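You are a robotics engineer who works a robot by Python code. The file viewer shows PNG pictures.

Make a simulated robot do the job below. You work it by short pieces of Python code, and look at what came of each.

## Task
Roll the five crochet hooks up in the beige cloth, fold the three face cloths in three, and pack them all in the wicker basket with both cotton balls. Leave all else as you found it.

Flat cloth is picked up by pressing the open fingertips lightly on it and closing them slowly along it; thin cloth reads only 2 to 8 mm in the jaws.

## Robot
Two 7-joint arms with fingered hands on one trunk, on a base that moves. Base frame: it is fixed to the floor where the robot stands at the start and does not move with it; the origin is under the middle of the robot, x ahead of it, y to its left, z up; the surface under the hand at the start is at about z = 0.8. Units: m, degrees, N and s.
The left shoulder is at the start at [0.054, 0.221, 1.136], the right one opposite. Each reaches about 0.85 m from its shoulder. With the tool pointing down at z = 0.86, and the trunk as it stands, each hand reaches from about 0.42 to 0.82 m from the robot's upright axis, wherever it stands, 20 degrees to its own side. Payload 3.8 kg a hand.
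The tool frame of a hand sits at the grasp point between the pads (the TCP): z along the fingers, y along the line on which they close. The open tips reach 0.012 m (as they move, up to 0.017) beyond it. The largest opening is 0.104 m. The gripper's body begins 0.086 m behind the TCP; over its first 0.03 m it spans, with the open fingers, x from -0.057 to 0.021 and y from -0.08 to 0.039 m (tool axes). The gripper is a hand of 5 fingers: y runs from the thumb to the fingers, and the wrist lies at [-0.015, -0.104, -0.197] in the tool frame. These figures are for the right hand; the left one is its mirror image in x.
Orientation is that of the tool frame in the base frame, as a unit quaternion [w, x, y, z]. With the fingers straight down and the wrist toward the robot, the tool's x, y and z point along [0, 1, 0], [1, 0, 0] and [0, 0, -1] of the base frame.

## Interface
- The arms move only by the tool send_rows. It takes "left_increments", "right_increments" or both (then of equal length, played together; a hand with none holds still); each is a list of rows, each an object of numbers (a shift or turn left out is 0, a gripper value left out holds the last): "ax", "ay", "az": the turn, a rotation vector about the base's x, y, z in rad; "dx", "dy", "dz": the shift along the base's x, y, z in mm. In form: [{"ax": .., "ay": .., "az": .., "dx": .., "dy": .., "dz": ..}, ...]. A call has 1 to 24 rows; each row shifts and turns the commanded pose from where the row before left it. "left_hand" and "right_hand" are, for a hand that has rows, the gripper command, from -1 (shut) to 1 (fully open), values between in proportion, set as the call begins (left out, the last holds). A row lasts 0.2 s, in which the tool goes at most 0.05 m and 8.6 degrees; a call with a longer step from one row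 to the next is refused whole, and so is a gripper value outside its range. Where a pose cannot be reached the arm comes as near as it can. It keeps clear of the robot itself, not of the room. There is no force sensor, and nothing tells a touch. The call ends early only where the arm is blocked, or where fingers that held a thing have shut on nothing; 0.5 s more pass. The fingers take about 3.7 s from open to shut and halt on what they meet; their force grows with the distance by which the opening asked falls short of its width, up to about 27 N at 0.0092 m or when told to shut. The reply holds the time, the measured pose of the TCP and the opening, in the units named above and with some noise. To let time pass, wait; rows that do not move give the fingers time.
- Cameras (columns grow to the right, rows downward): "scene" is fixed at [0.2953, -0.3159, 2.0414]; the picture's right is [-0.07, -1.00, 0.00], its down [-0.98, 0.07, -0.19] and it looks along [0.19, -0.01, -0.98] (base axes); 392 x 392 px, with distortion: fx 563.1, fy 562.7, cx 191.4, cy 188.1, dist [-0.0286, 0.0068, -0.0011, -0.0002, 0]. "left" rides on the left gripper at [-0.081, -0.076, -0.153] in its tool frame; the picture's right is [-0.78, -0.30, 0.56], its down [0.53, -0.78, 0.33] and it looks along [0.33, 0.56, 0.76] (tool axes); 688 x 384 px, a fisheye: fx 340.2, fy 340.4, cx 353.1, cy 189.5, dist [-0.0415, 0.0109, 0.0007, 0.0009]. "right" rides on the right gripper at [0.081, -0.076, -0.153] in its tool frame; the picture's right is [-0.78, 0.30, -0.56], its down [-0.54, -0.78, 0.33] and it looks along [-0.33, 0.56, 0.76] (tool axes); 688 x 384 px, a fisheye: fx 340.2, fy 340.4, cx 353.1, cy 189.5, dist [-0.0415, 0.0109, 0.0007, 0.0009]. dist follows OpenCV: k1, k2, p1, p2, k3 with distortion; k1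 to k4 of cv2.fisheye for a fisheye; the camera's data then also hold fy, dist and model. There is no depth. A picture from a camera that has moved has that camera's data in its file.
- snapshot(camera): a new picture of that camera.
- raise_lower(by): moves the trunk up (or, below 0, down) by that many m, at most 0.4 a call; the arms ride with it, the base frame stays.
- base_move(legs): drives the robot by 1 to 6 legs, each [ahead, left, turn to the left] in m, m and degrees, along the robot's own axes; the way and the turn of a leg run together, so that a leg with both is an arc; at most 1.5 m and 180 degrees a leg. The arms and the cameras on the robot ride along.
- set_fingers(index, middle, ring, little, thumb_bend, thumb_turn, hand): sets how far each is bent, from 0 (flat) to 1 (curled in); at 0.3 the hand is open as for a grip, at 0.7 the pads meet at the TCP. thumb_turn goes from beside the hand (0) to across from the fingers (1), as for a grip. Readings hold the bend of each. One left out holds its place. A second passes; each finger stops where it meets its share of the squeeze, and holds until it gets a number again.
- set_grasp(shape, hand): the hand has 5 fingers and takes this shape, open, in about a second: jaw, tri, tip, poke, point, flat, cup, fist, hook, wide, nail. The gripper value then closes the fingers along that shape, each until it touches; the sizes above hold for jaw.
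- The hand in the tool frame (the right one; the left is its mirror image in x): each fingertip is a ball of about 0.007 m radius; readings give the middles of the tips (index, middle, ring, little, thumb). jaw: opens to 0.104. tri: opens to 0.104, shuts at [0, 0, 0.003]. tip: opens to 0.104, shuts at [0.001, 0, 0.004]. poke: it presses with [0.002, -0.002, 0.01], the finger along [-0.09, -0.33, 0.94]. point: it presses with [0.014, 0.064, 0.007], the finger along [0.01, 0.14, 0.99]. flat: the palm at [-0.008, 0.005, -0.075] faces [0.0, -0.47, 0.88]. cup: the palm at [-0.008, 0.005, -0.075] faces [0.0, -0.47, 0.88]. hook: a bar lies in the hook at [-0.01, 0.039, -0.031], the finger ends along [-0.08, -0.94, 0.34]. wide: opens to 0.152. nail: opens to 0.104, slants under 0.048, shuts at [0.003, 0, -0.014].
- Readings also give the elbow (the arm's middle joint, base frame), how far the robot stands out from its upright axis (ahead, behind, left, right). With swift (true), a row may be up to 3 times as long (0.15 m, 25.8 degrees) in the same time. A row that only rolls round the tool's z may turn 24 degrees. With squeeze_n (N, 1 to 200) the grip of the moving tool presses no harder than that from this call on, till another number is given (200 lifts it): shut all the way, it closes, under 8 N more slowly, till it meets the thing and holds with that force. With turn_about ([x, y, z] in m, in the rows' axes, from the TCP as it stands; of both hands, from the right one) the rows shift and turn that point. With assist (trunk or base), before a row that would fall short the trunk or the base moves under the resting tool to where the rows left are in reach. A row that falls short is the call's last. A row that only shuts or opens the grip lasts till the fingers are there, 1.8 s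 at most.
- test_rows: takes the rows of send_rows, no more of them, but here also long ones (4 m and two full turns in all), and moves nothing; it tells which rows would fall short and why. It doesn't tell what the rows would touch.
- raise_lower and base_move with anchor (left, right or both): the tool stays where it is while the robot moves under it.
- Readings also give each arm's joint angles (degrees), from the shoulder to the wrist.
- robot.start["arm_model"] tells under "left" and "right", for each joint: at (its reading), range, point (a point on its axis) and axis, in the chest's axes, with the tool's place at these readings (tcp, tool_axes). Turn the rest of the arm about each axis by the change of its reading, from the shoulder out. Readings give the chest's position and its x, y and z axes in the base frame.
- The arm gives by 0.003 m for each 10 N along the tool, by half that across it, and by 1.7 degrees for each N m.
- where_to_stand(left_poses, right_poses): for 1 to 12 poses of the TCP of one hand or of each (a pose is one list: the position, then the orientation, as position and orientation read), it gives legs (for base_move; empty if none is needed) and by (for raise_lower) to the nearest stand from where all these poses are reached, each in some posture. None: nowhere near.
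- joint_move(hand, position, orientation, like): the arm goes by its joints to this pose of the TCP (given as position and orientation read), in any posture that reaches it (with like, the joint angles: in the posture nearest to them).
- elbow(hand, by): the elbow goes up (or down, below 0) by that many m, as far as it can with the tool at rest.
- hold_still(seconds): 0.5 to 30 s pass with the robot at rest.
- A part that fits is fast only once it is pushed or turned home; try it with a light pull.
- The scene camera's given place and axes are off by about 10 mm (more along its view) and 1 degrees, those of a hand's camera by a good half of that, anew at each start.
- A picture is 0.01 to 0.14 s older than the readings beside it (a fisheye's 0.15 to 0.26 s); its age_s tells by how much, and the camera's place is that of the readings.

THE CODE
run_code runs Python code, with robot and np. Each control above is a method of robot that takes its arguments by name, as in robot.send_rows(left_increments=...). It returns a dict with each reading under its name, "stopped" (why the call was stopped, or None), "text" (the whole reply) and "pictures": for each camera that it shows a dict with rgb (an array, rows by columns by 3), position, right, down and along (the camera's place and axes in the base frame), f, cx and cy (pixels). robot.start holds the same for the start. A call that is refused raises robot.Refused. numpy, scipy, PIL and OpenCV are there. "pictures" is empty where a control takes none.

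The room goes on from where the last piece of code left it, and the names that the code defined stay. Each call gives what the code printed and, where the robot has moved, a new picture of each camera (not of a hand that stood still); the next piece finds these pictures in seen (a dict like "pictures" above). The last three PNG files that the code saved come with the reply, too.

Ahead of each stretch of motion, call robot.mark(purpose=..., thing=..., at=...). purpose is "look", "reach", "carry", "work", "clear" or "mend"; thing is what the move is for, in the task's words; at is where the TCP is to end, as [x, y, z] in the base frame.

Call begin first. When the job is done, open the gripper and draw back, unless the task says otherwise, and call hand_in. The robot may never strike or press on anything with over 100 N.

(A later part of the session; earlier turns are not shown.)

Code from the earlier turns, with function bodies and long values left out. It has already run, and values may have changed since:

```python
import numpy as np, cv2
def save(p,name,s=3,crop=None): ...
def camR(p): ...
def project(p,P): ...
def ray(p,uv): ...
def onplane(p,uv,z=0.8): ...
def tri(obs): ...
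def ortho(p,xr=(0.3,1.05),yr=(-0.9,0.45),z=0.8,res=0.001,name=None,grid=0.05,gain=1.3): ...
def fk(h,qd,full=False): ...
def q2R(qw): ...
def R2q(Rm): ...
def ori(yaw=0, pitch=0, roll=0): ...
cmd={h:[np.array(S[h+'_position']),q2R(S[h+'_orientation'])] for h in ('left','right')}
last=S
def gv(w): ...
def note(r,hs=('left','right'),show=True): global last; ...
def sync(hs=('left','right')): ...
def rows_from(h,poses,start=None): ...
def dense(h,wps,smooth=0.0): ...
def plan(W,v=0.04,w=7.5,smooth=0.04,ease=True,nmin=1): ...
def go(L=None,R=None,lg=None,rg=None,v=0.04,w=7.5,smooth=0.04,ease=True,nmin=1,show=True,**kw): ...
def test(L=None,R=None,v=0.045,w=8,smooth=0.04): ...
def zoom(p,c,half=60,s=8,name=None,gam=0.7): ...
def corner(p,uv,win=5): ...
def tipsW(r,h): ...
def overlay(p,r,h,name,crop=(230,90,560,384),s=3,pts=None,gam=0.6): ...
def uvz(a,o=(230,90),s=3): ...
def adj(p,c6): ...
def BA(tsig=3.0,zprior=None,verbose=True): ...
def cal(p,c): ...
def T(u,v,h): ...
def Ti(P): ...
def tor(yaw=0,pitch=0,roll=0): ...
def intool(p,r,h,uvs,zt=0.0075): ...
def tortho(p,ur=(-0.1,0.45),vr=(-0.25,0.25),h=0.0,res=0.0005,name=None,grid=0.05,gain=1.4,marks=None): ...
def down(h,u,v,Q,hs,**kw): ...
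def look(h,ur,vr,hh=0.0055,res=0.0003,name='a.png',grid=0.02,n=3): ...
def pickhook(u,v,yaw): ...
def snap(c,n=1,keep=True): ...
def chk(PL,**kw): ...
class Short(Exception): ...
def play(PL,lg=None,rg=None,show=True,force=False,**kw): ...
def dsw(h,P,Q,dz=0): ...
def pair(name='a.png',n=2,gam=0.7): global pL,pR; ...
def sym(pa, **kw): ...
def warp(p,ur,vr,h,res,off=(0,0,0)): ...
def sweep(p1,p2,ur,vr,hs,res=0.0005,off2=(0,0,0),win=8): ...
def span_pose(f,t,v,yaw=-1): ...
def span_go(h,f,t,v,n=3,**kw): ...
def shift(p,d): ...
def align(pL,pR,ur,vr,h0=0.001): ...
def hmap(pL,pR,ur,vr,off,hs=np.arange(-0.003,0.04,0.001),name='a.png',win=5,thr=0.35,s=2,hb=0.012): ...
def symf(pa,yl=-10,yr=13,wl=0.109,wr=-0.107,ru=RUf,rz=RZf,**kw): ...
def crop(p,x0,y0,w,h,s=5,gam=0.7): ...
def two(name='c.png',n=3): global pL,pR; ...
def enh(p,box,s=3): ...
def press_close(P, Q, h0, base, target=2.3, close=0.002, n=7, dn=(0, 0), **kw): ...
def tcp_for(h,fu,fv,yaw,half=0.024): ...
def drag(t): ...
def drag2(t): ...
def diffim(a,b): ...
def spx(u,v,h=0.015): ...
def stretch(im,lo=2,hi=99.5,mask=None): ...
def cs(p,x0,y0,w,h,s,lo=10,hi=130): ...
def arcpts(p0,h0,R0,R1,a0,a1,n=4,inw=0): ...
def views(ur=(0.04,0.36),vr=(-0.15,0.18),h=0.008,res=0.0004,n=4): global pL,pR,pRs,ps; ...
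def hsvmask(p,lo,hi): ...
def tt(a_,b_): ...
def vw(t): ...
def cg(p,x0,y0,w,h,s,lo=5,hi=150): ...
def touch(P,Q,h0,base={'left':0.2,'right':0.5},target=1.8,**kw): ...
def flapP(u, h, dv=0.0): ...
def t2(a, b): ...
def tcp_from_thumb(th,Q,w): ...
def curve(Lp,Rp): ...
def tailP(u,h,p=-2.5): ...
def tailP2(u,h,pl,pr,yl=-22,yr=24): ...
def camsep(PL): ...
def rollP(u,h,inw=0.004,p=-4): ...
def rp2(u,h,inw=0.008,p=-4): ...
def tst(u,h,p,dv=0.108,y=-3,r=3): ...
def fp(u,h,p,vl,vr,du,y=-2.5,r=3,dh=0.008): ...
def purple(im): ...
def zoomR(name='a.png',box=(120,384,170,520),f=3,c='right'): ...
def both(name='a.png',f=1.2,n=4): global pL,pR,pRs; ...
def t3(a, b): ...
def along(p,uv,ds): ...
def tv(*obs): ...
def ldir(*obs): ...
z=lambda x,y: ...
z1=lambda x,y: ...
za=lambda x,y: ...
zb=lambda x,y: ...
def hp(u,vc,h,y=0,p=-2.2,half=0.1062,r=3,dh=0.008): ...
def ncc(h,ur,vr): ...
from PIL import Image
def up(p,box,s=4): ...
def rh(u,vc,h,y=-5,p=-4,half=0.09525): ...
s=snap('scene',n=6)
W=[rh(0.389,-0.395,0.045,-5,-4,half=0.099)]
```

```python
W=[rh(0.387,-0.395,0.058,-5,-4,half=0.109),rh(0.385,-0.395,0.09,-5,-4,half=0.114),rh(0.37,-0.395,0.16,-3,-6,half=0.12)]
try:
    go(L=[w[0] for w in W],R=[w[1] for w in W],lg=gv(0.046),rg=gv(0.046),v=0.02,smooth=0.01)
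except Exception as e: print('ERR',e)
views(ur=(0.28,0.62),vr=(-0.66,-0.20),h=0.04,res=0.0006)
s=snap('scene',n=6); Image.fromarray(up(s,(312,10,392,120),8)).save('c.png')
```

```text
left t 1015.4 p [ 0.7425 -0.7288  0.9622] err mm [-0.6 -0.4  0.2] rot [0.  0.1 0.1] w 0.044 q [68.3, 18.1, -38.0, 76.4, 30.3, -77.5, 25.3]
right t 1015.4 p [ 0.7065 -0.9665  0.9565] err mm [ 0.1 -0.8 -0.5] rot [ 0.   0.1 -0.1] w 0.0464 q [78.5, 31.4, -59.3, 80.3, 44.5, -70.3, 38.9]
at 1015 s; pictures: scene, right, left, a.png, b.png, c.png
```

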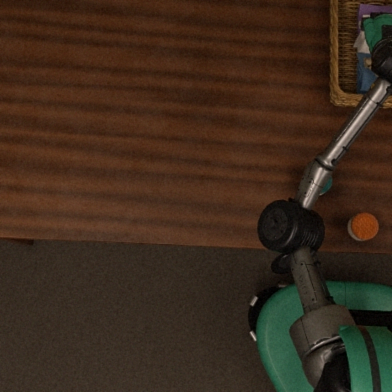

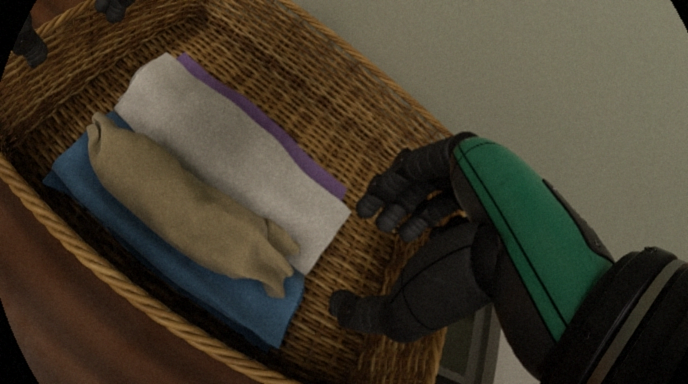

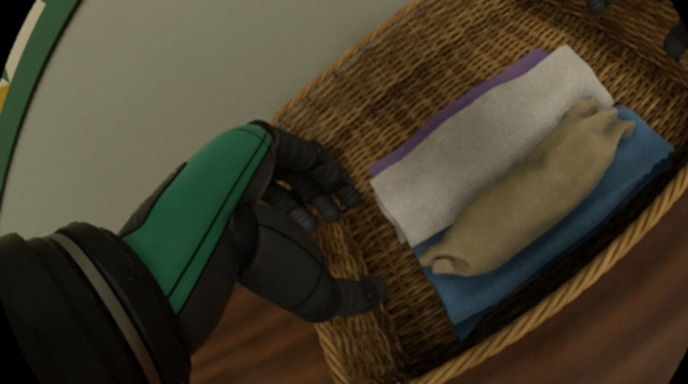

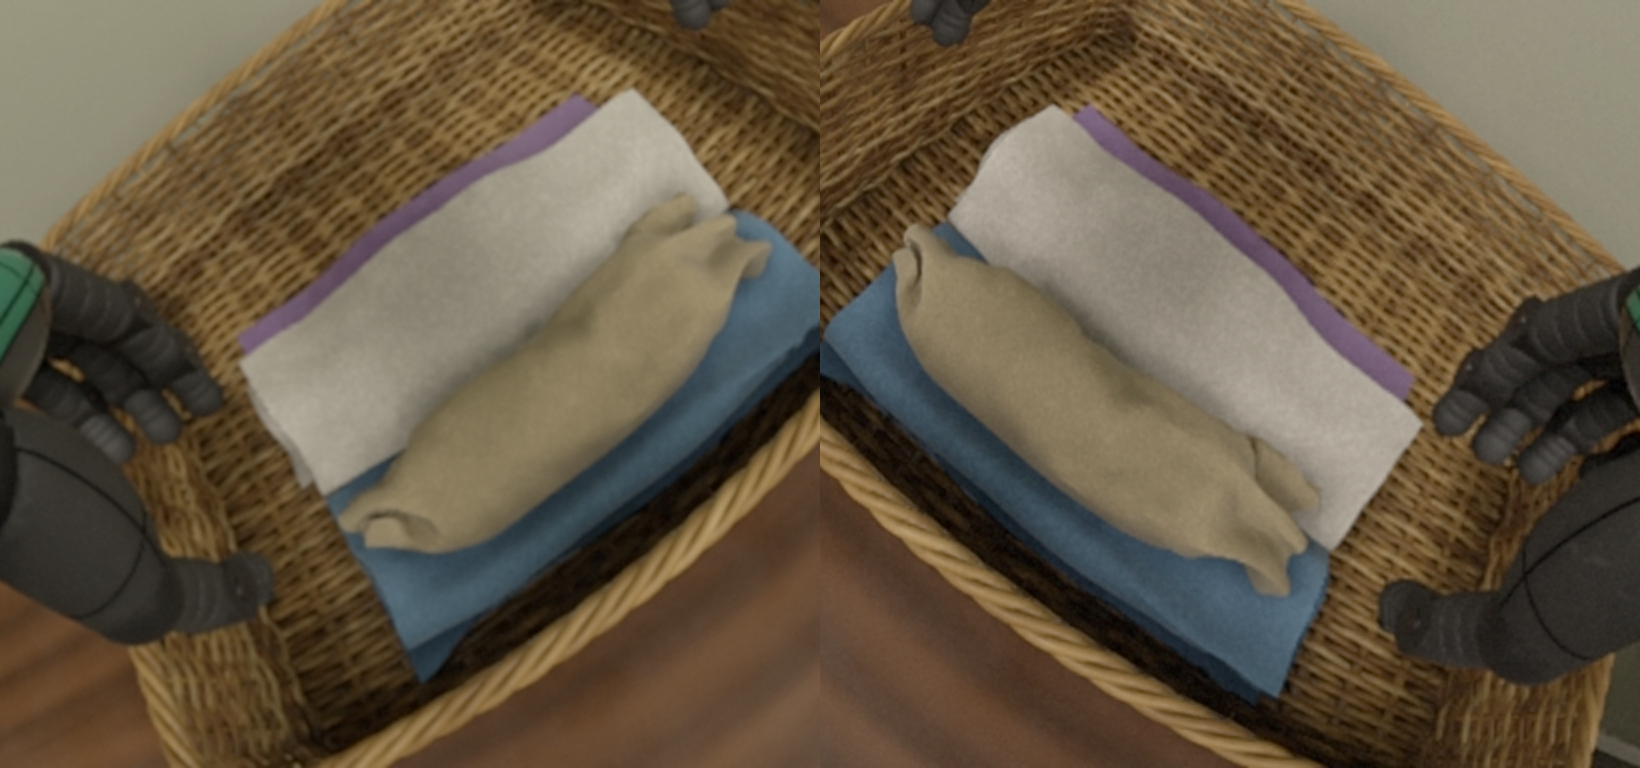

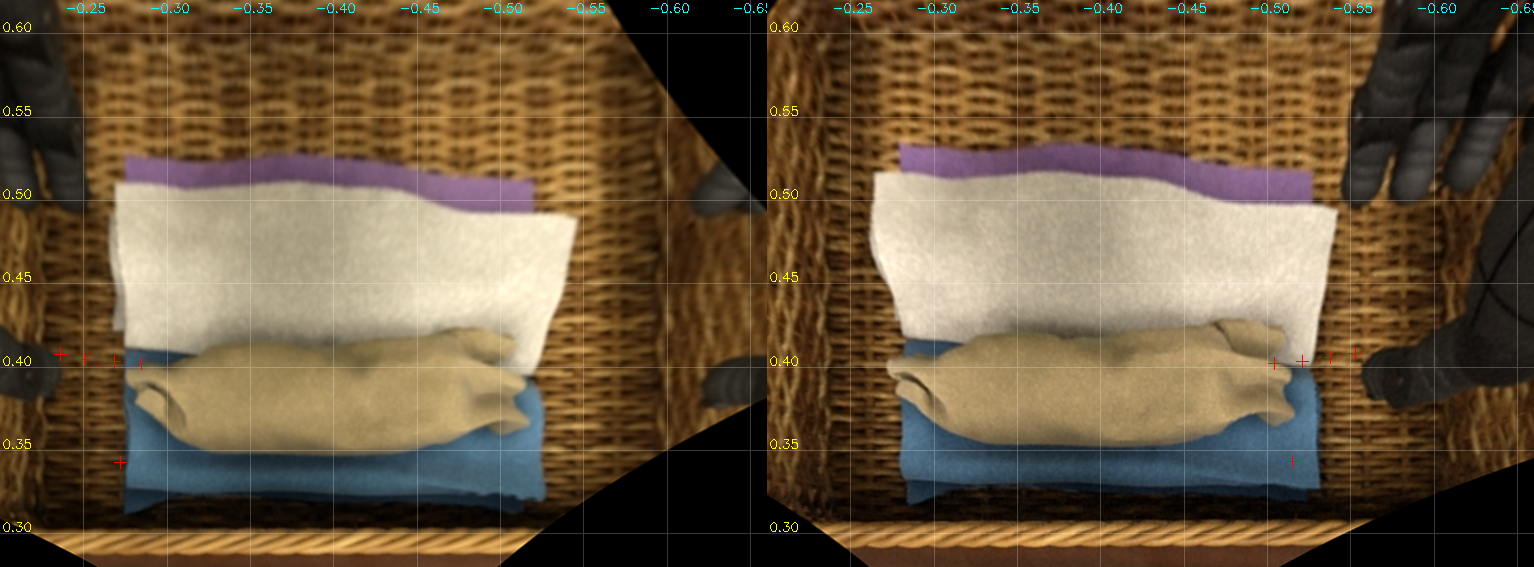

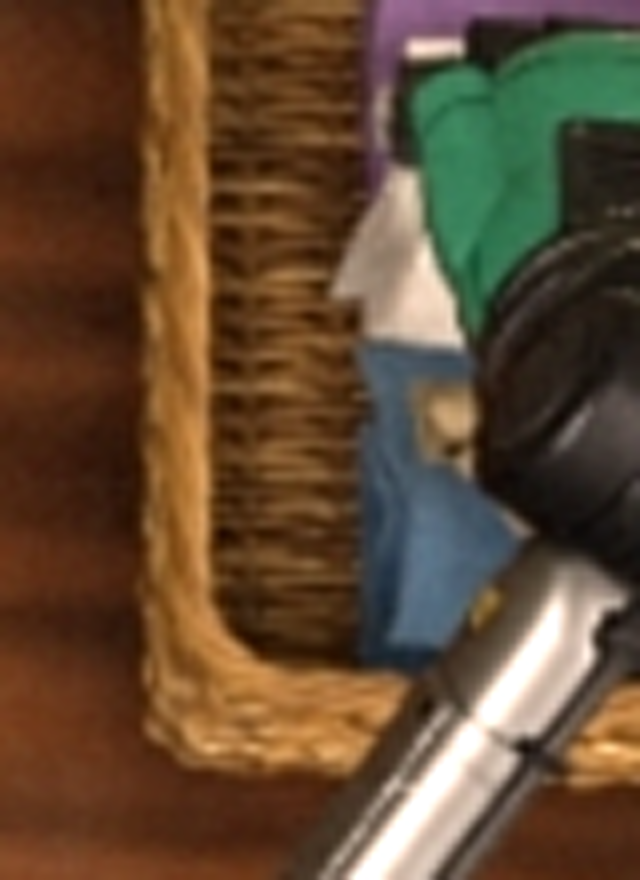

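```python
from scipy.spatial.transform import Rotation as Rot
def pose(P,Qm):
    q=Rot.from_matrix(Qm).as_quat(); return [float(x) for x in P]+[float(q[3]),float(q[0]),float(q[1]),float(q[2])]
print(Ti(T(0,0,0)+tor(15,0,0)@np.array([0,0.1,0])))
w=robot.where_to_stand(left_poses=[pose(T(0.112,-0.183,0.036),tor(-15,-4,0))],right_poses=[pose(T(0.02,-0.28,0.028),tor(15,-8,0))]); print(w.get('text'))
w=robot.where_to_stand(left_poses=[pose(T(0.385,-0.578,0.047),tor(-15,-4,0))],right_poses=[pose(T(0.478,-0.573,0.04),tor(15,-8,0))]); print(w.get('text'))
s=snap('scene',n=10)
_=tortho(cal(s,'scene'),ur=(-0.05,0.18),vr=(-0.34,-0.12),h=0.05,res=0.0003,name='a.png',grid=0.02)
pr=snap('right',n=4); Image.fromarray(up(pr,(0,0,688,384),2)).save('b.png')
```

```text
[0.09659258 0.0258819  0.        ]
legs: []
by: 0.0
legs: [[0.075, 0.0, 0.0], [0.0, 0.0, -15.0]]
by: -0.1
at 1015 s; pictures: scene, a.png, b.png
```

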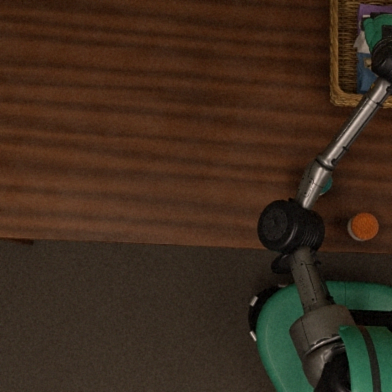

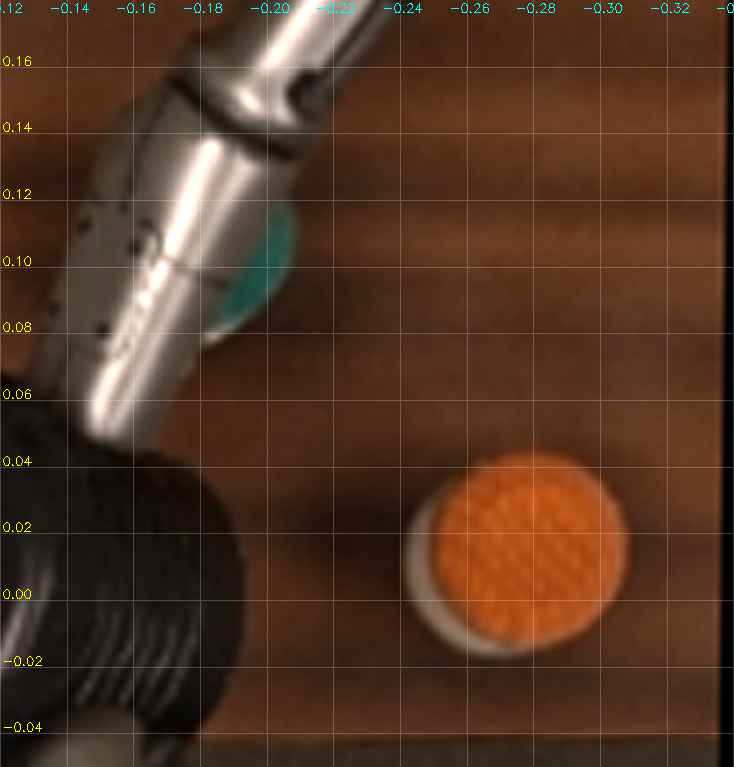

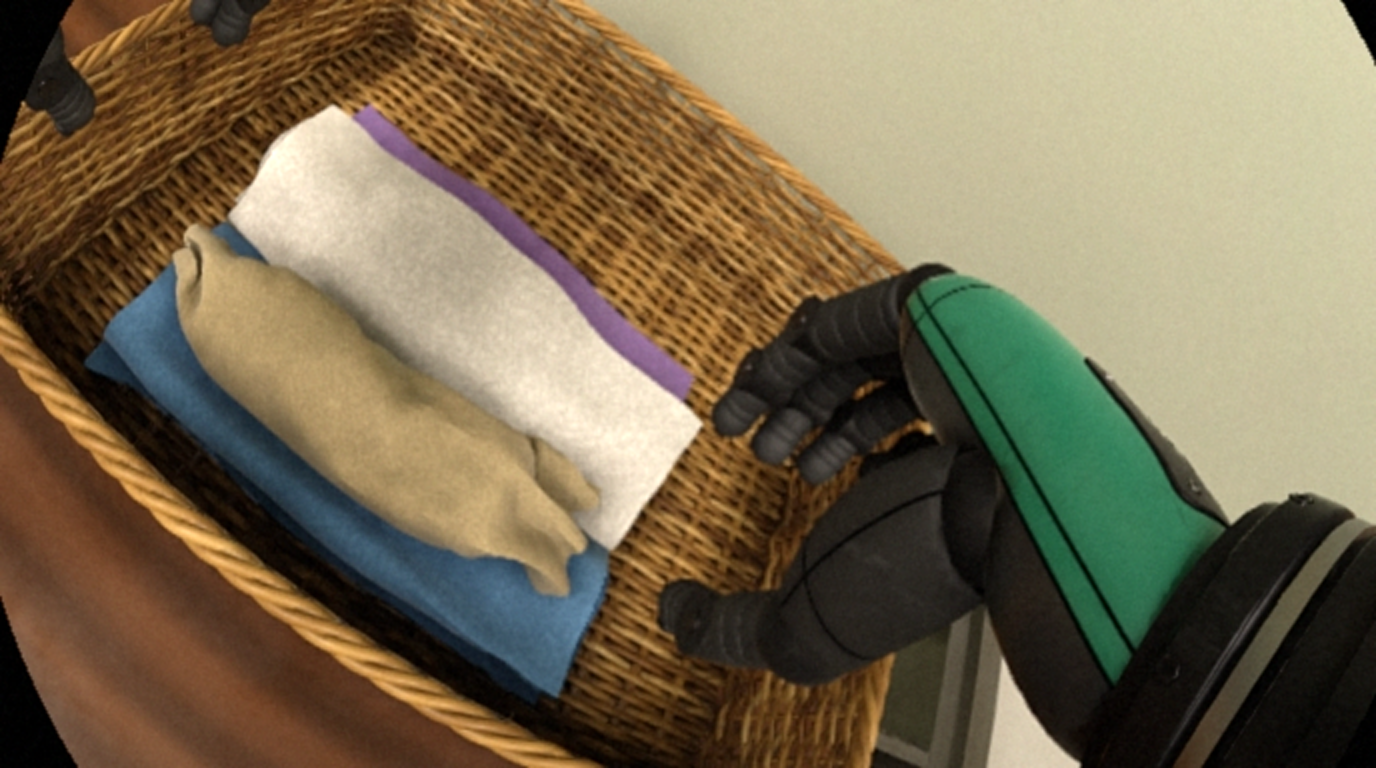

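```python
robot.mark(purpose='reach',thing='teal cotton ball',at=[float(x) for x in T(0.111,-0.181,0.036)])
r=robot.base_move(legs=[[-0.078,0.13,0]])
note(r,show=False); sync()
xy=r['robot x, y, heading']; print(r['stopped'], xy, Ti(np.array([xy[0],xy[1],0.8])))
print({k:np.round(Ti(v[0]),4) for k,v in cmd.items()})
s=snap('scene',n=8)
_=tortho(cal(s,'scene'),ur=(-0.05,0.18),vr=(-0.34,-0.12),h=0.05,res=0.0003,name='c.png',grid=0.02)
QL=tor(-12,-3,0); QR=tor(12,-6,0)
try:
    go(L=[(T(0.17,-0.17,0.15),tor(-9,-5,0)),(T(0.111,-0.181,0.105),QL)],R=[(T(0.19,-0.40,0.15),tor(8,-6,0)),(T(0.06,-0.42,0.12),QR)],lg=gv(0.09),rg=gv(0.085),v=0.04)
except Exception as e: print('ERR',e)
print(last['left_elbow'],last['right_elbow'])
both('a.png')
```

```text
None [-0.0159, -0.6157, -7.1] [-0.39495382 -0.26500788 -0.002     ]
{'left': array([ 0.2918, -0.1445,  0.1603]), 'right': array([ 0.2871, -0.3846,  0.156 ])}
left t 1019.4 p [ 0.4972 -0.6011  0.9069] err mm [ 0.5 -0.9 -0.1] rot [0.3 0.1 0.1] w 0.0934 q [46.1, 29.9, -40.4, 118.7, 26.7, -90.7, 37.8]
right t 1019.4 p [ 0.4143 -0.8322  0.9215] err mm [ 0.1 -1.9 -0.5] rot [ 0.1  0.2 -0.3] w 0.0853 q [58.3, 67.2, -55.1, 136.5, 43.2, -72.5, 55.9]
[0.2509, -0.296, 0.946] [0.09, -1.1129, 1.0663]
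at 1019 s; pictures: scene, right, left, c.png, a.png
```

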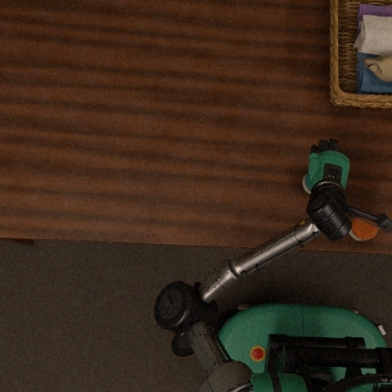

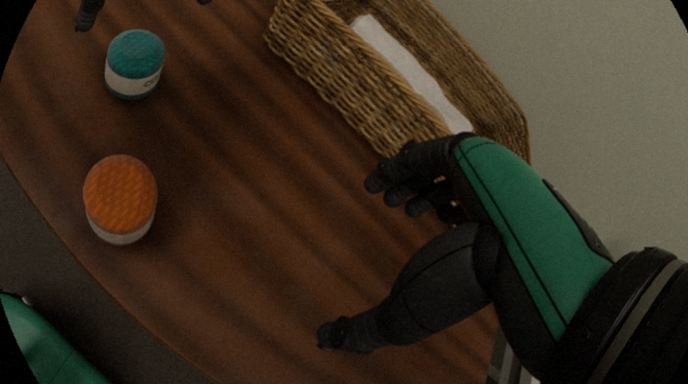

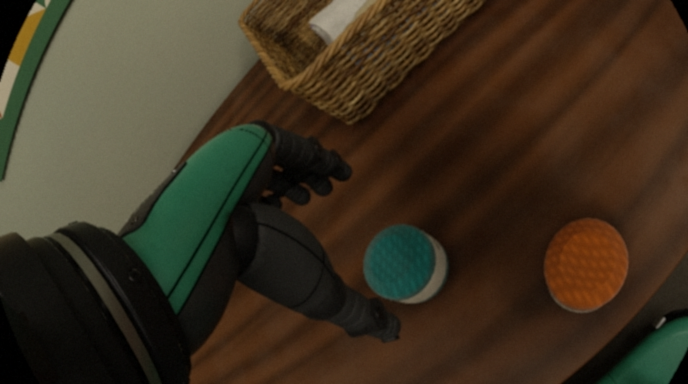

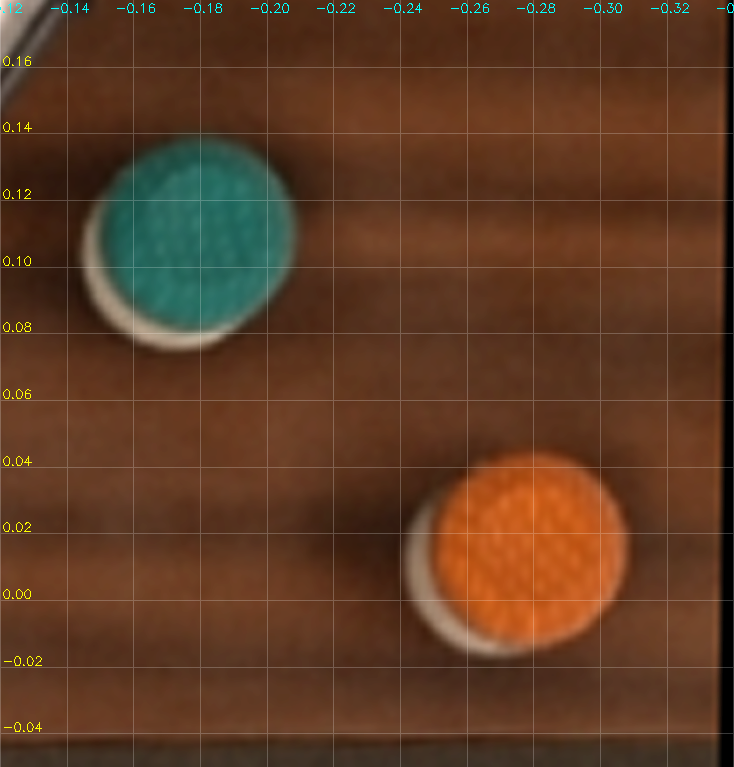

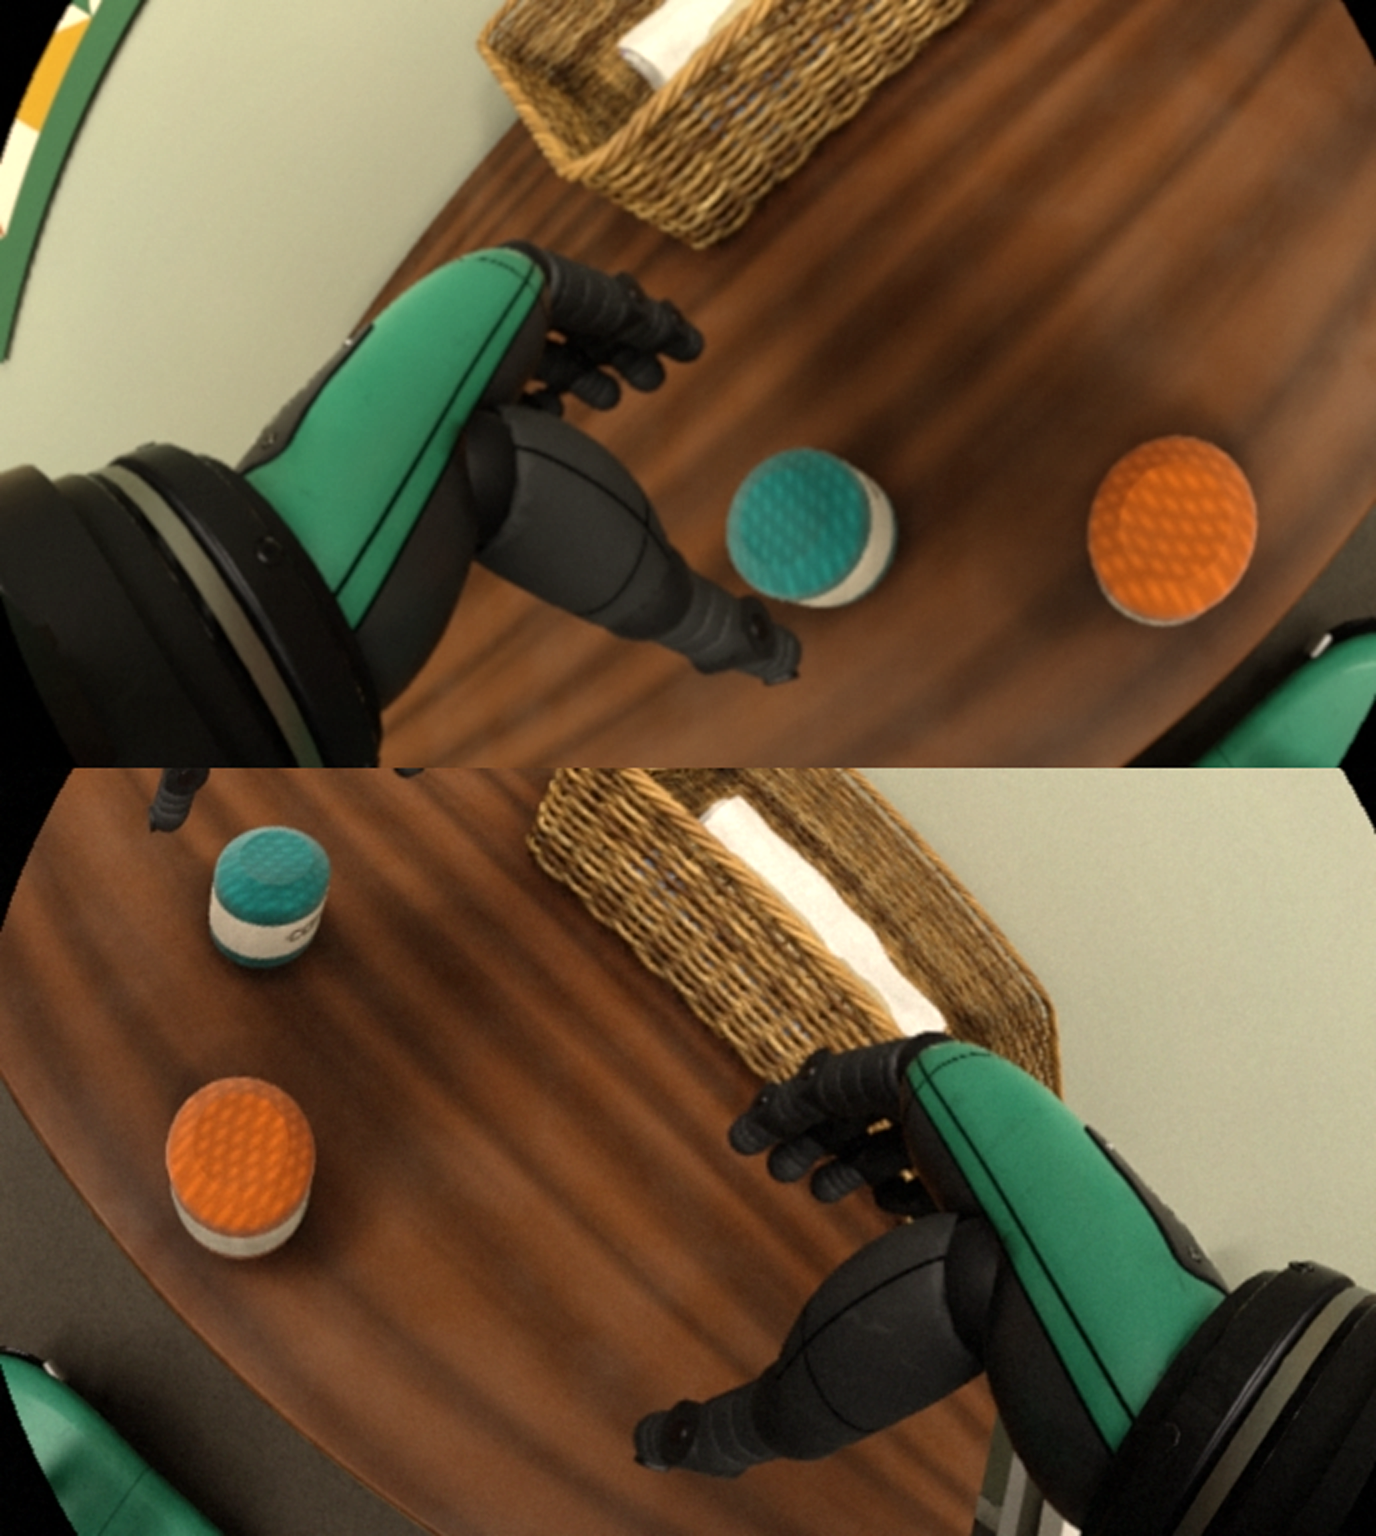

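```python
print('teal top',t3((792,519),(274,862)))
print('orange top',t3((1171,527),(238,1145)))
views(ur=(-0.04,0.17),vr=(-0.33,-0.13),h=0.045,res=0.00028)
```

```text
teal top (array([ 0.1083, -0.1841,  0.0605]), np.float64(0.7))
orange top (array([ 0.0222, -0.2752,  0.0456]), np.float64(0.1))
at 1019 s; pictures: a.png, b.png, c.png
```

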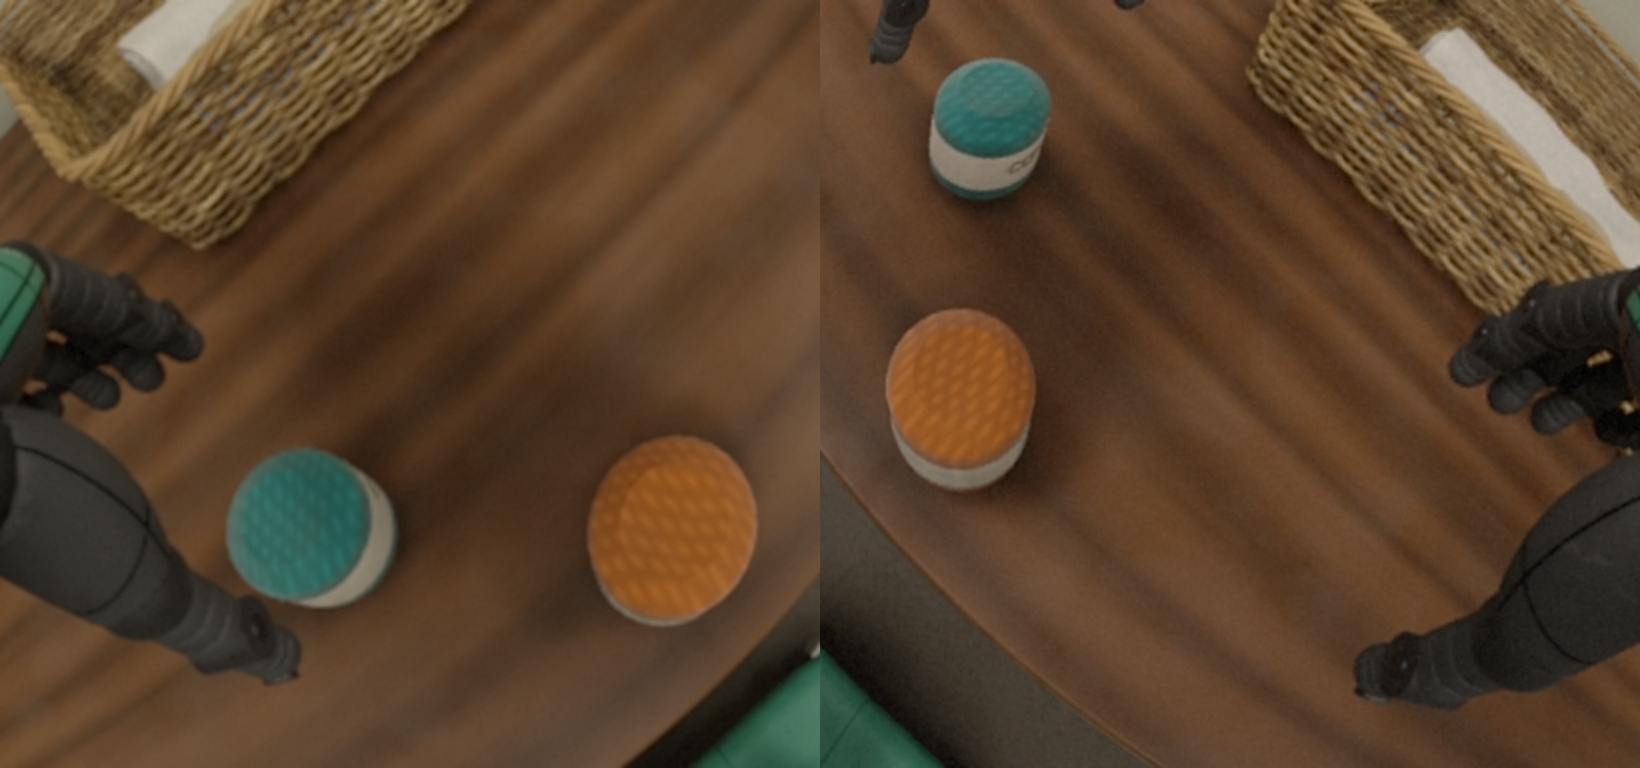

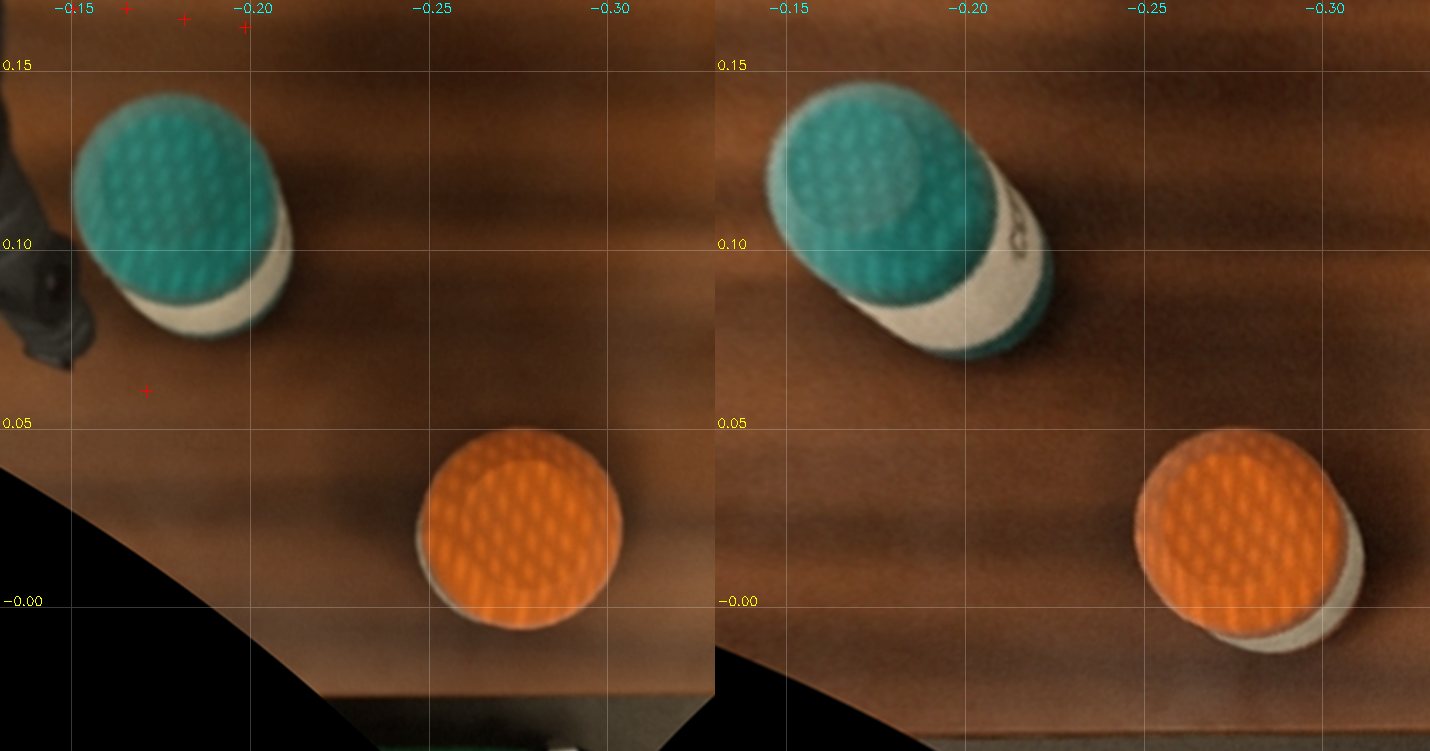

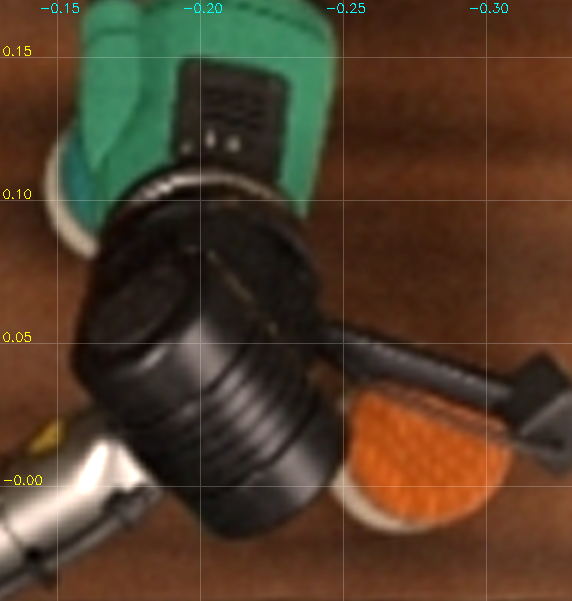

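```python
try:
    go(L=[(T(0.113,-0.183,0.035),QL)],v=0.025,show=True)
    r=robot.send_rows(left_increments=[{}]*7,left_hand=gv(0.04),squeeze_n=10)
    note(r,hs=('left',))
except Exception as e: print('ERR',e)
print(last['left_fingertips'],last['left_gripper_width'], r['stopped'])
both('a.png')
```

```text
left t 1020.5 p [ 0.4986 -0.6038  0.837 ] err mm [ 0.1 -1.3 -0. ] rot [0.4 0.1 0.1] w 0.0934 q [40.1, 31.4, -44.5, 114.9, 21.2, -80.6, 39.1]
left t 1023.1 p [ 0.4987 -0.6039  0.837 ] err mm [ 0.2 -1.4 -0. ] rot [ 0.4 -0.   0.1] w 0.0475 q [40.1, 31.4, -44.5, 114.9, 21.2, -80.6, 39.1]
[[-0.0058, 0.03, 0.0042], [0.0117, 0.0316, 0.0043], [0.0286, 0.025, 0.0003], [0.0437, 0.0256, -0.0126], [-0.0015, -0.0346, 0.0025]] 0.0475 None
at 1023 s; pictures: scene, left, a.png
```

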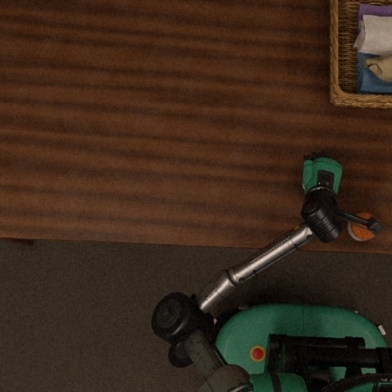

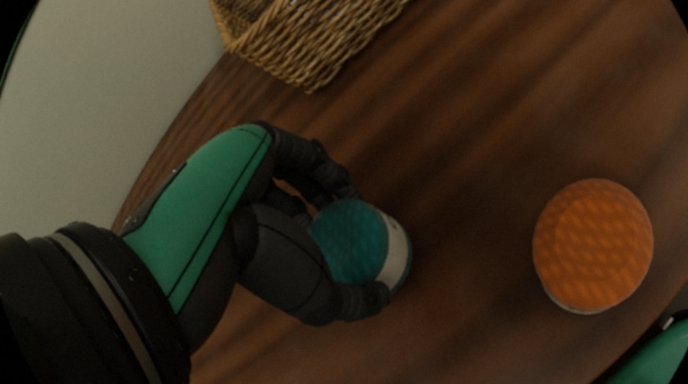

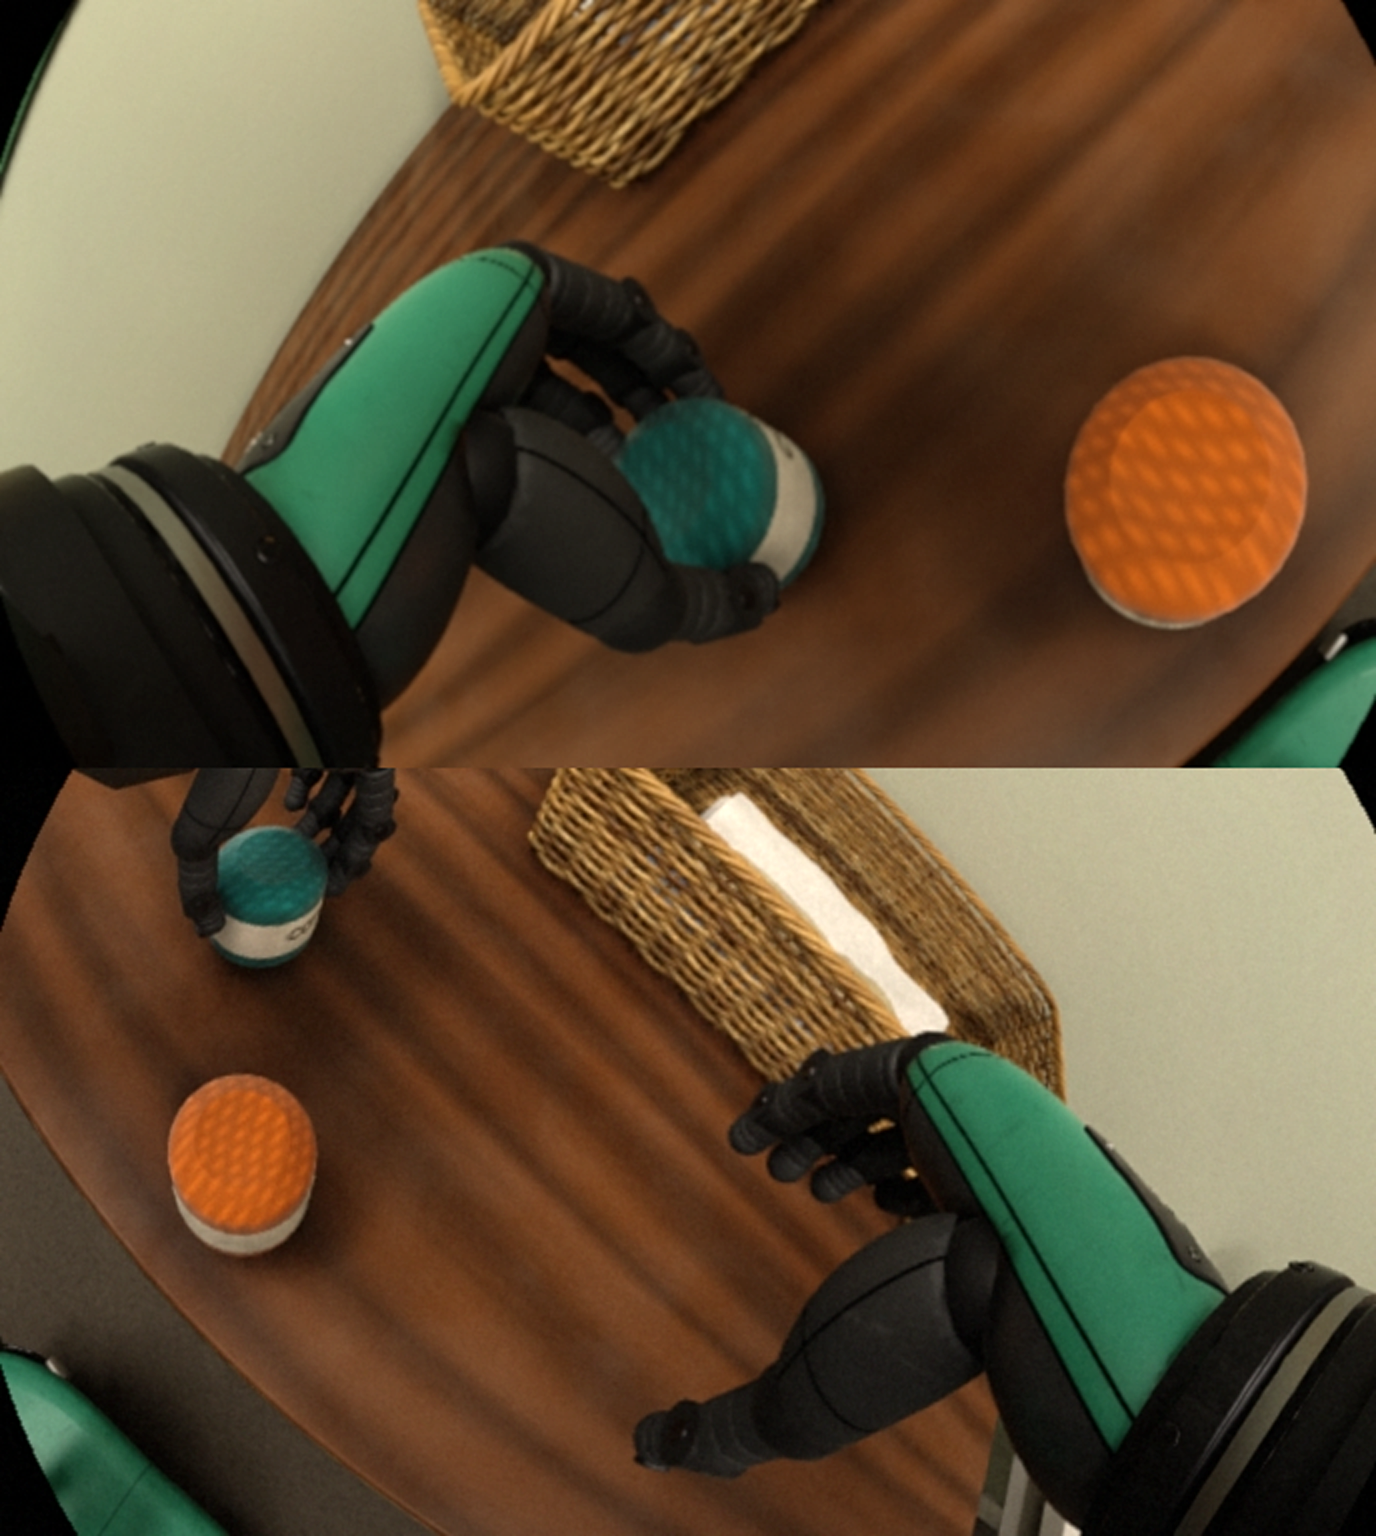

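```python
robot.mark(purpose='reach',thing='orange cotton ball',at=[float(x) for x in T(0.022,-0.275,0.022)])
try:
    go(L=[(T(0.115,-0.18,0.09),QL),(T(0.14,-0.10,0.17),tor(-12,-5,0))],R=[(T(0.05,-0.39,0.112),QR),(T(0.022,-0.276,0.085),tor(12,-3,0))],v=0.03)
except Exception as e: print('ERR',e)
print(last['left_fingertips'],last['left_gripper_width'],last['right_elbow'])
views(ur=(-0.06,0.12),vr=(-0.36,-0.18),h=0.036,res=0.00028)
```

```text
left t 1025.6 p [ 0.5362 -0.5257  0.972 ] err mm [-0.1 -1.8 -0. ] rot [0.2 0.  0.1] w 0.0473 q [50.1, 37.8, -28.8, 117.2, 39.5, -90.6, 29.2]
right t 1025.6 p [ 0.3967 -0.6842  0.8872] err mm [ 0.9 -1.7  0.2] rot [0.1 0.  0.1] w 0.0853 q [62.2, 36.3, -69.3, 131.0, 27.8, -92.8, 68.1]
[[-0.0075, 0.0291, 0.004], [0.0117, 0.0316, 0.0043], [0.0274, 0.0249, 0.0007], [0.0437, 0.0256, -0.0126], [-0.0004, -0.0335, 0.003]] 0.0473 [0.1969, -1.0159, 0.999]
at 1026 s; pictures: scene, right, left, a.png, b.png, c.png
```

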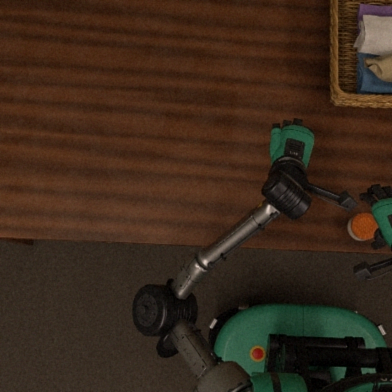

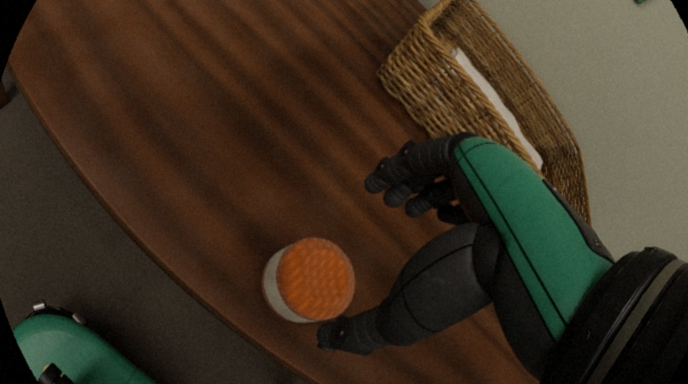

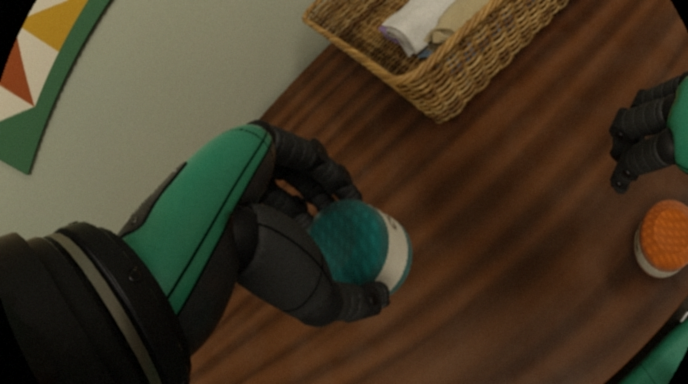

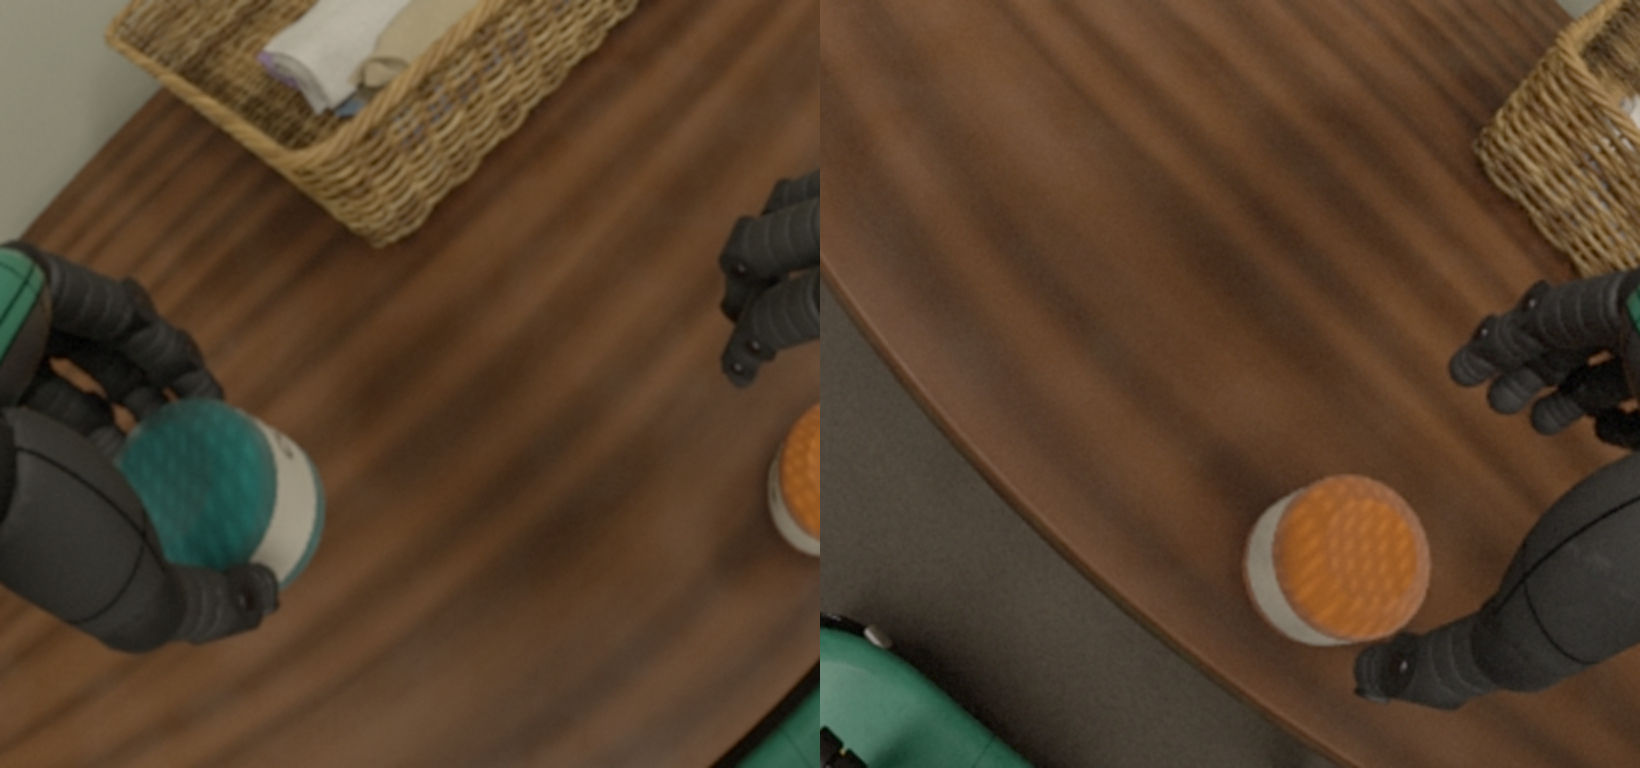

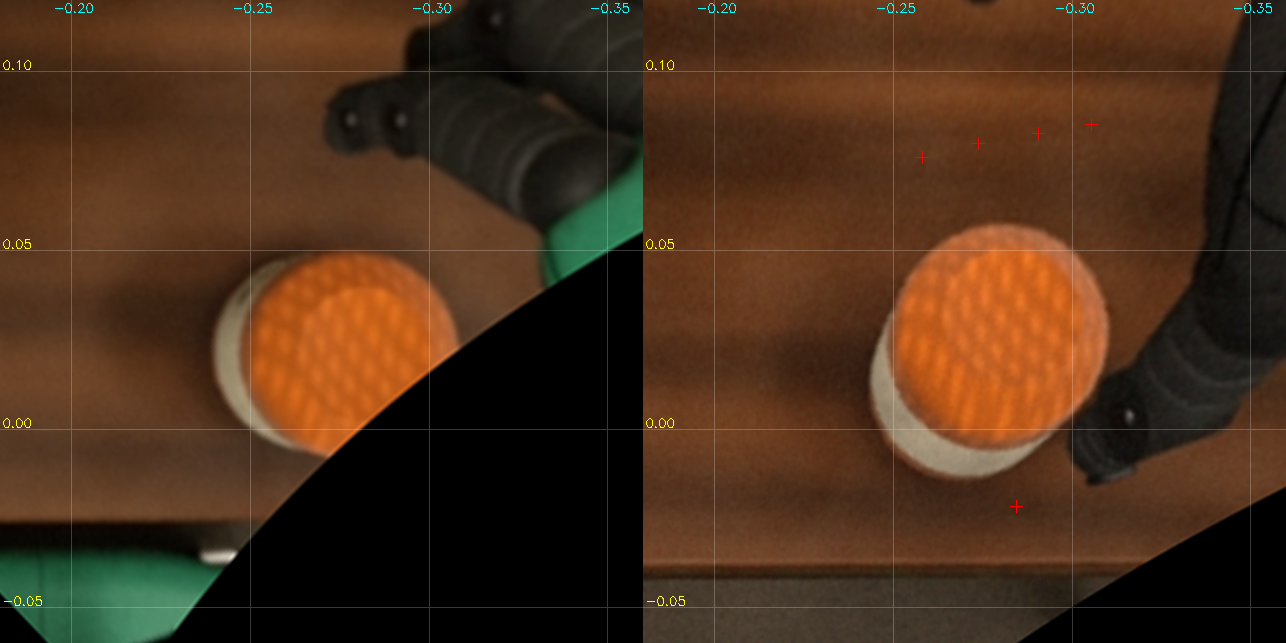

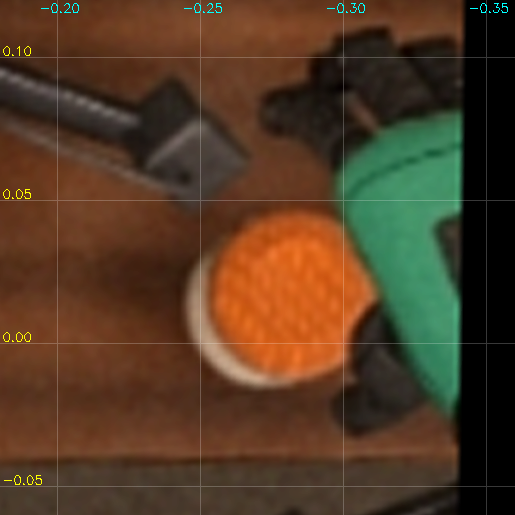

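```python
QR=tor(12,-3,0)
try:
    go(R=[(T(0.0175,-0.278,0.022),QR)],v=0.025)
    r=robot.send_rows(right_increments=[{}]*7,right_hand=gv(0.04),squeeze_n=10)
    note(r,hs=('right',))
except Exception as e: print('ERR',e)
print(last['right_fingertips'],last['right_gripper_width'], r['stopped'])
both('a.png')
```

```text
right t 1026.9 p [ 0.3915 -0.6856  0.8238] err mm [ 0.4 -1.8 -0.2] rot [0.2 0.1 0.2] w 0.0853 q [55.9, 38.0, -74.6, 128.1, 18.7, -85.5, 69.6]
right t 1029.2 p [ 0.3916 -0.6853  0.8239] err mm [ 0.5 -1.5 -0.1] rot [0.2 0.1 0.2] w 0.0486 q [55.9, 38.0, -74.6, 128.1, 18.7, -85.5, 69.6]
[[0.006, 0.0316, 0.0039], [-0.0107, 0.0311, 0.0044], [-0.0273, 0.0243, 0.0003], [-0.0424, 0.0259, -0.0122], [0.0001, -0.0349, 0.0027]] 0.0486 None
at 1029 s; pictures: scene, right, a.png
```

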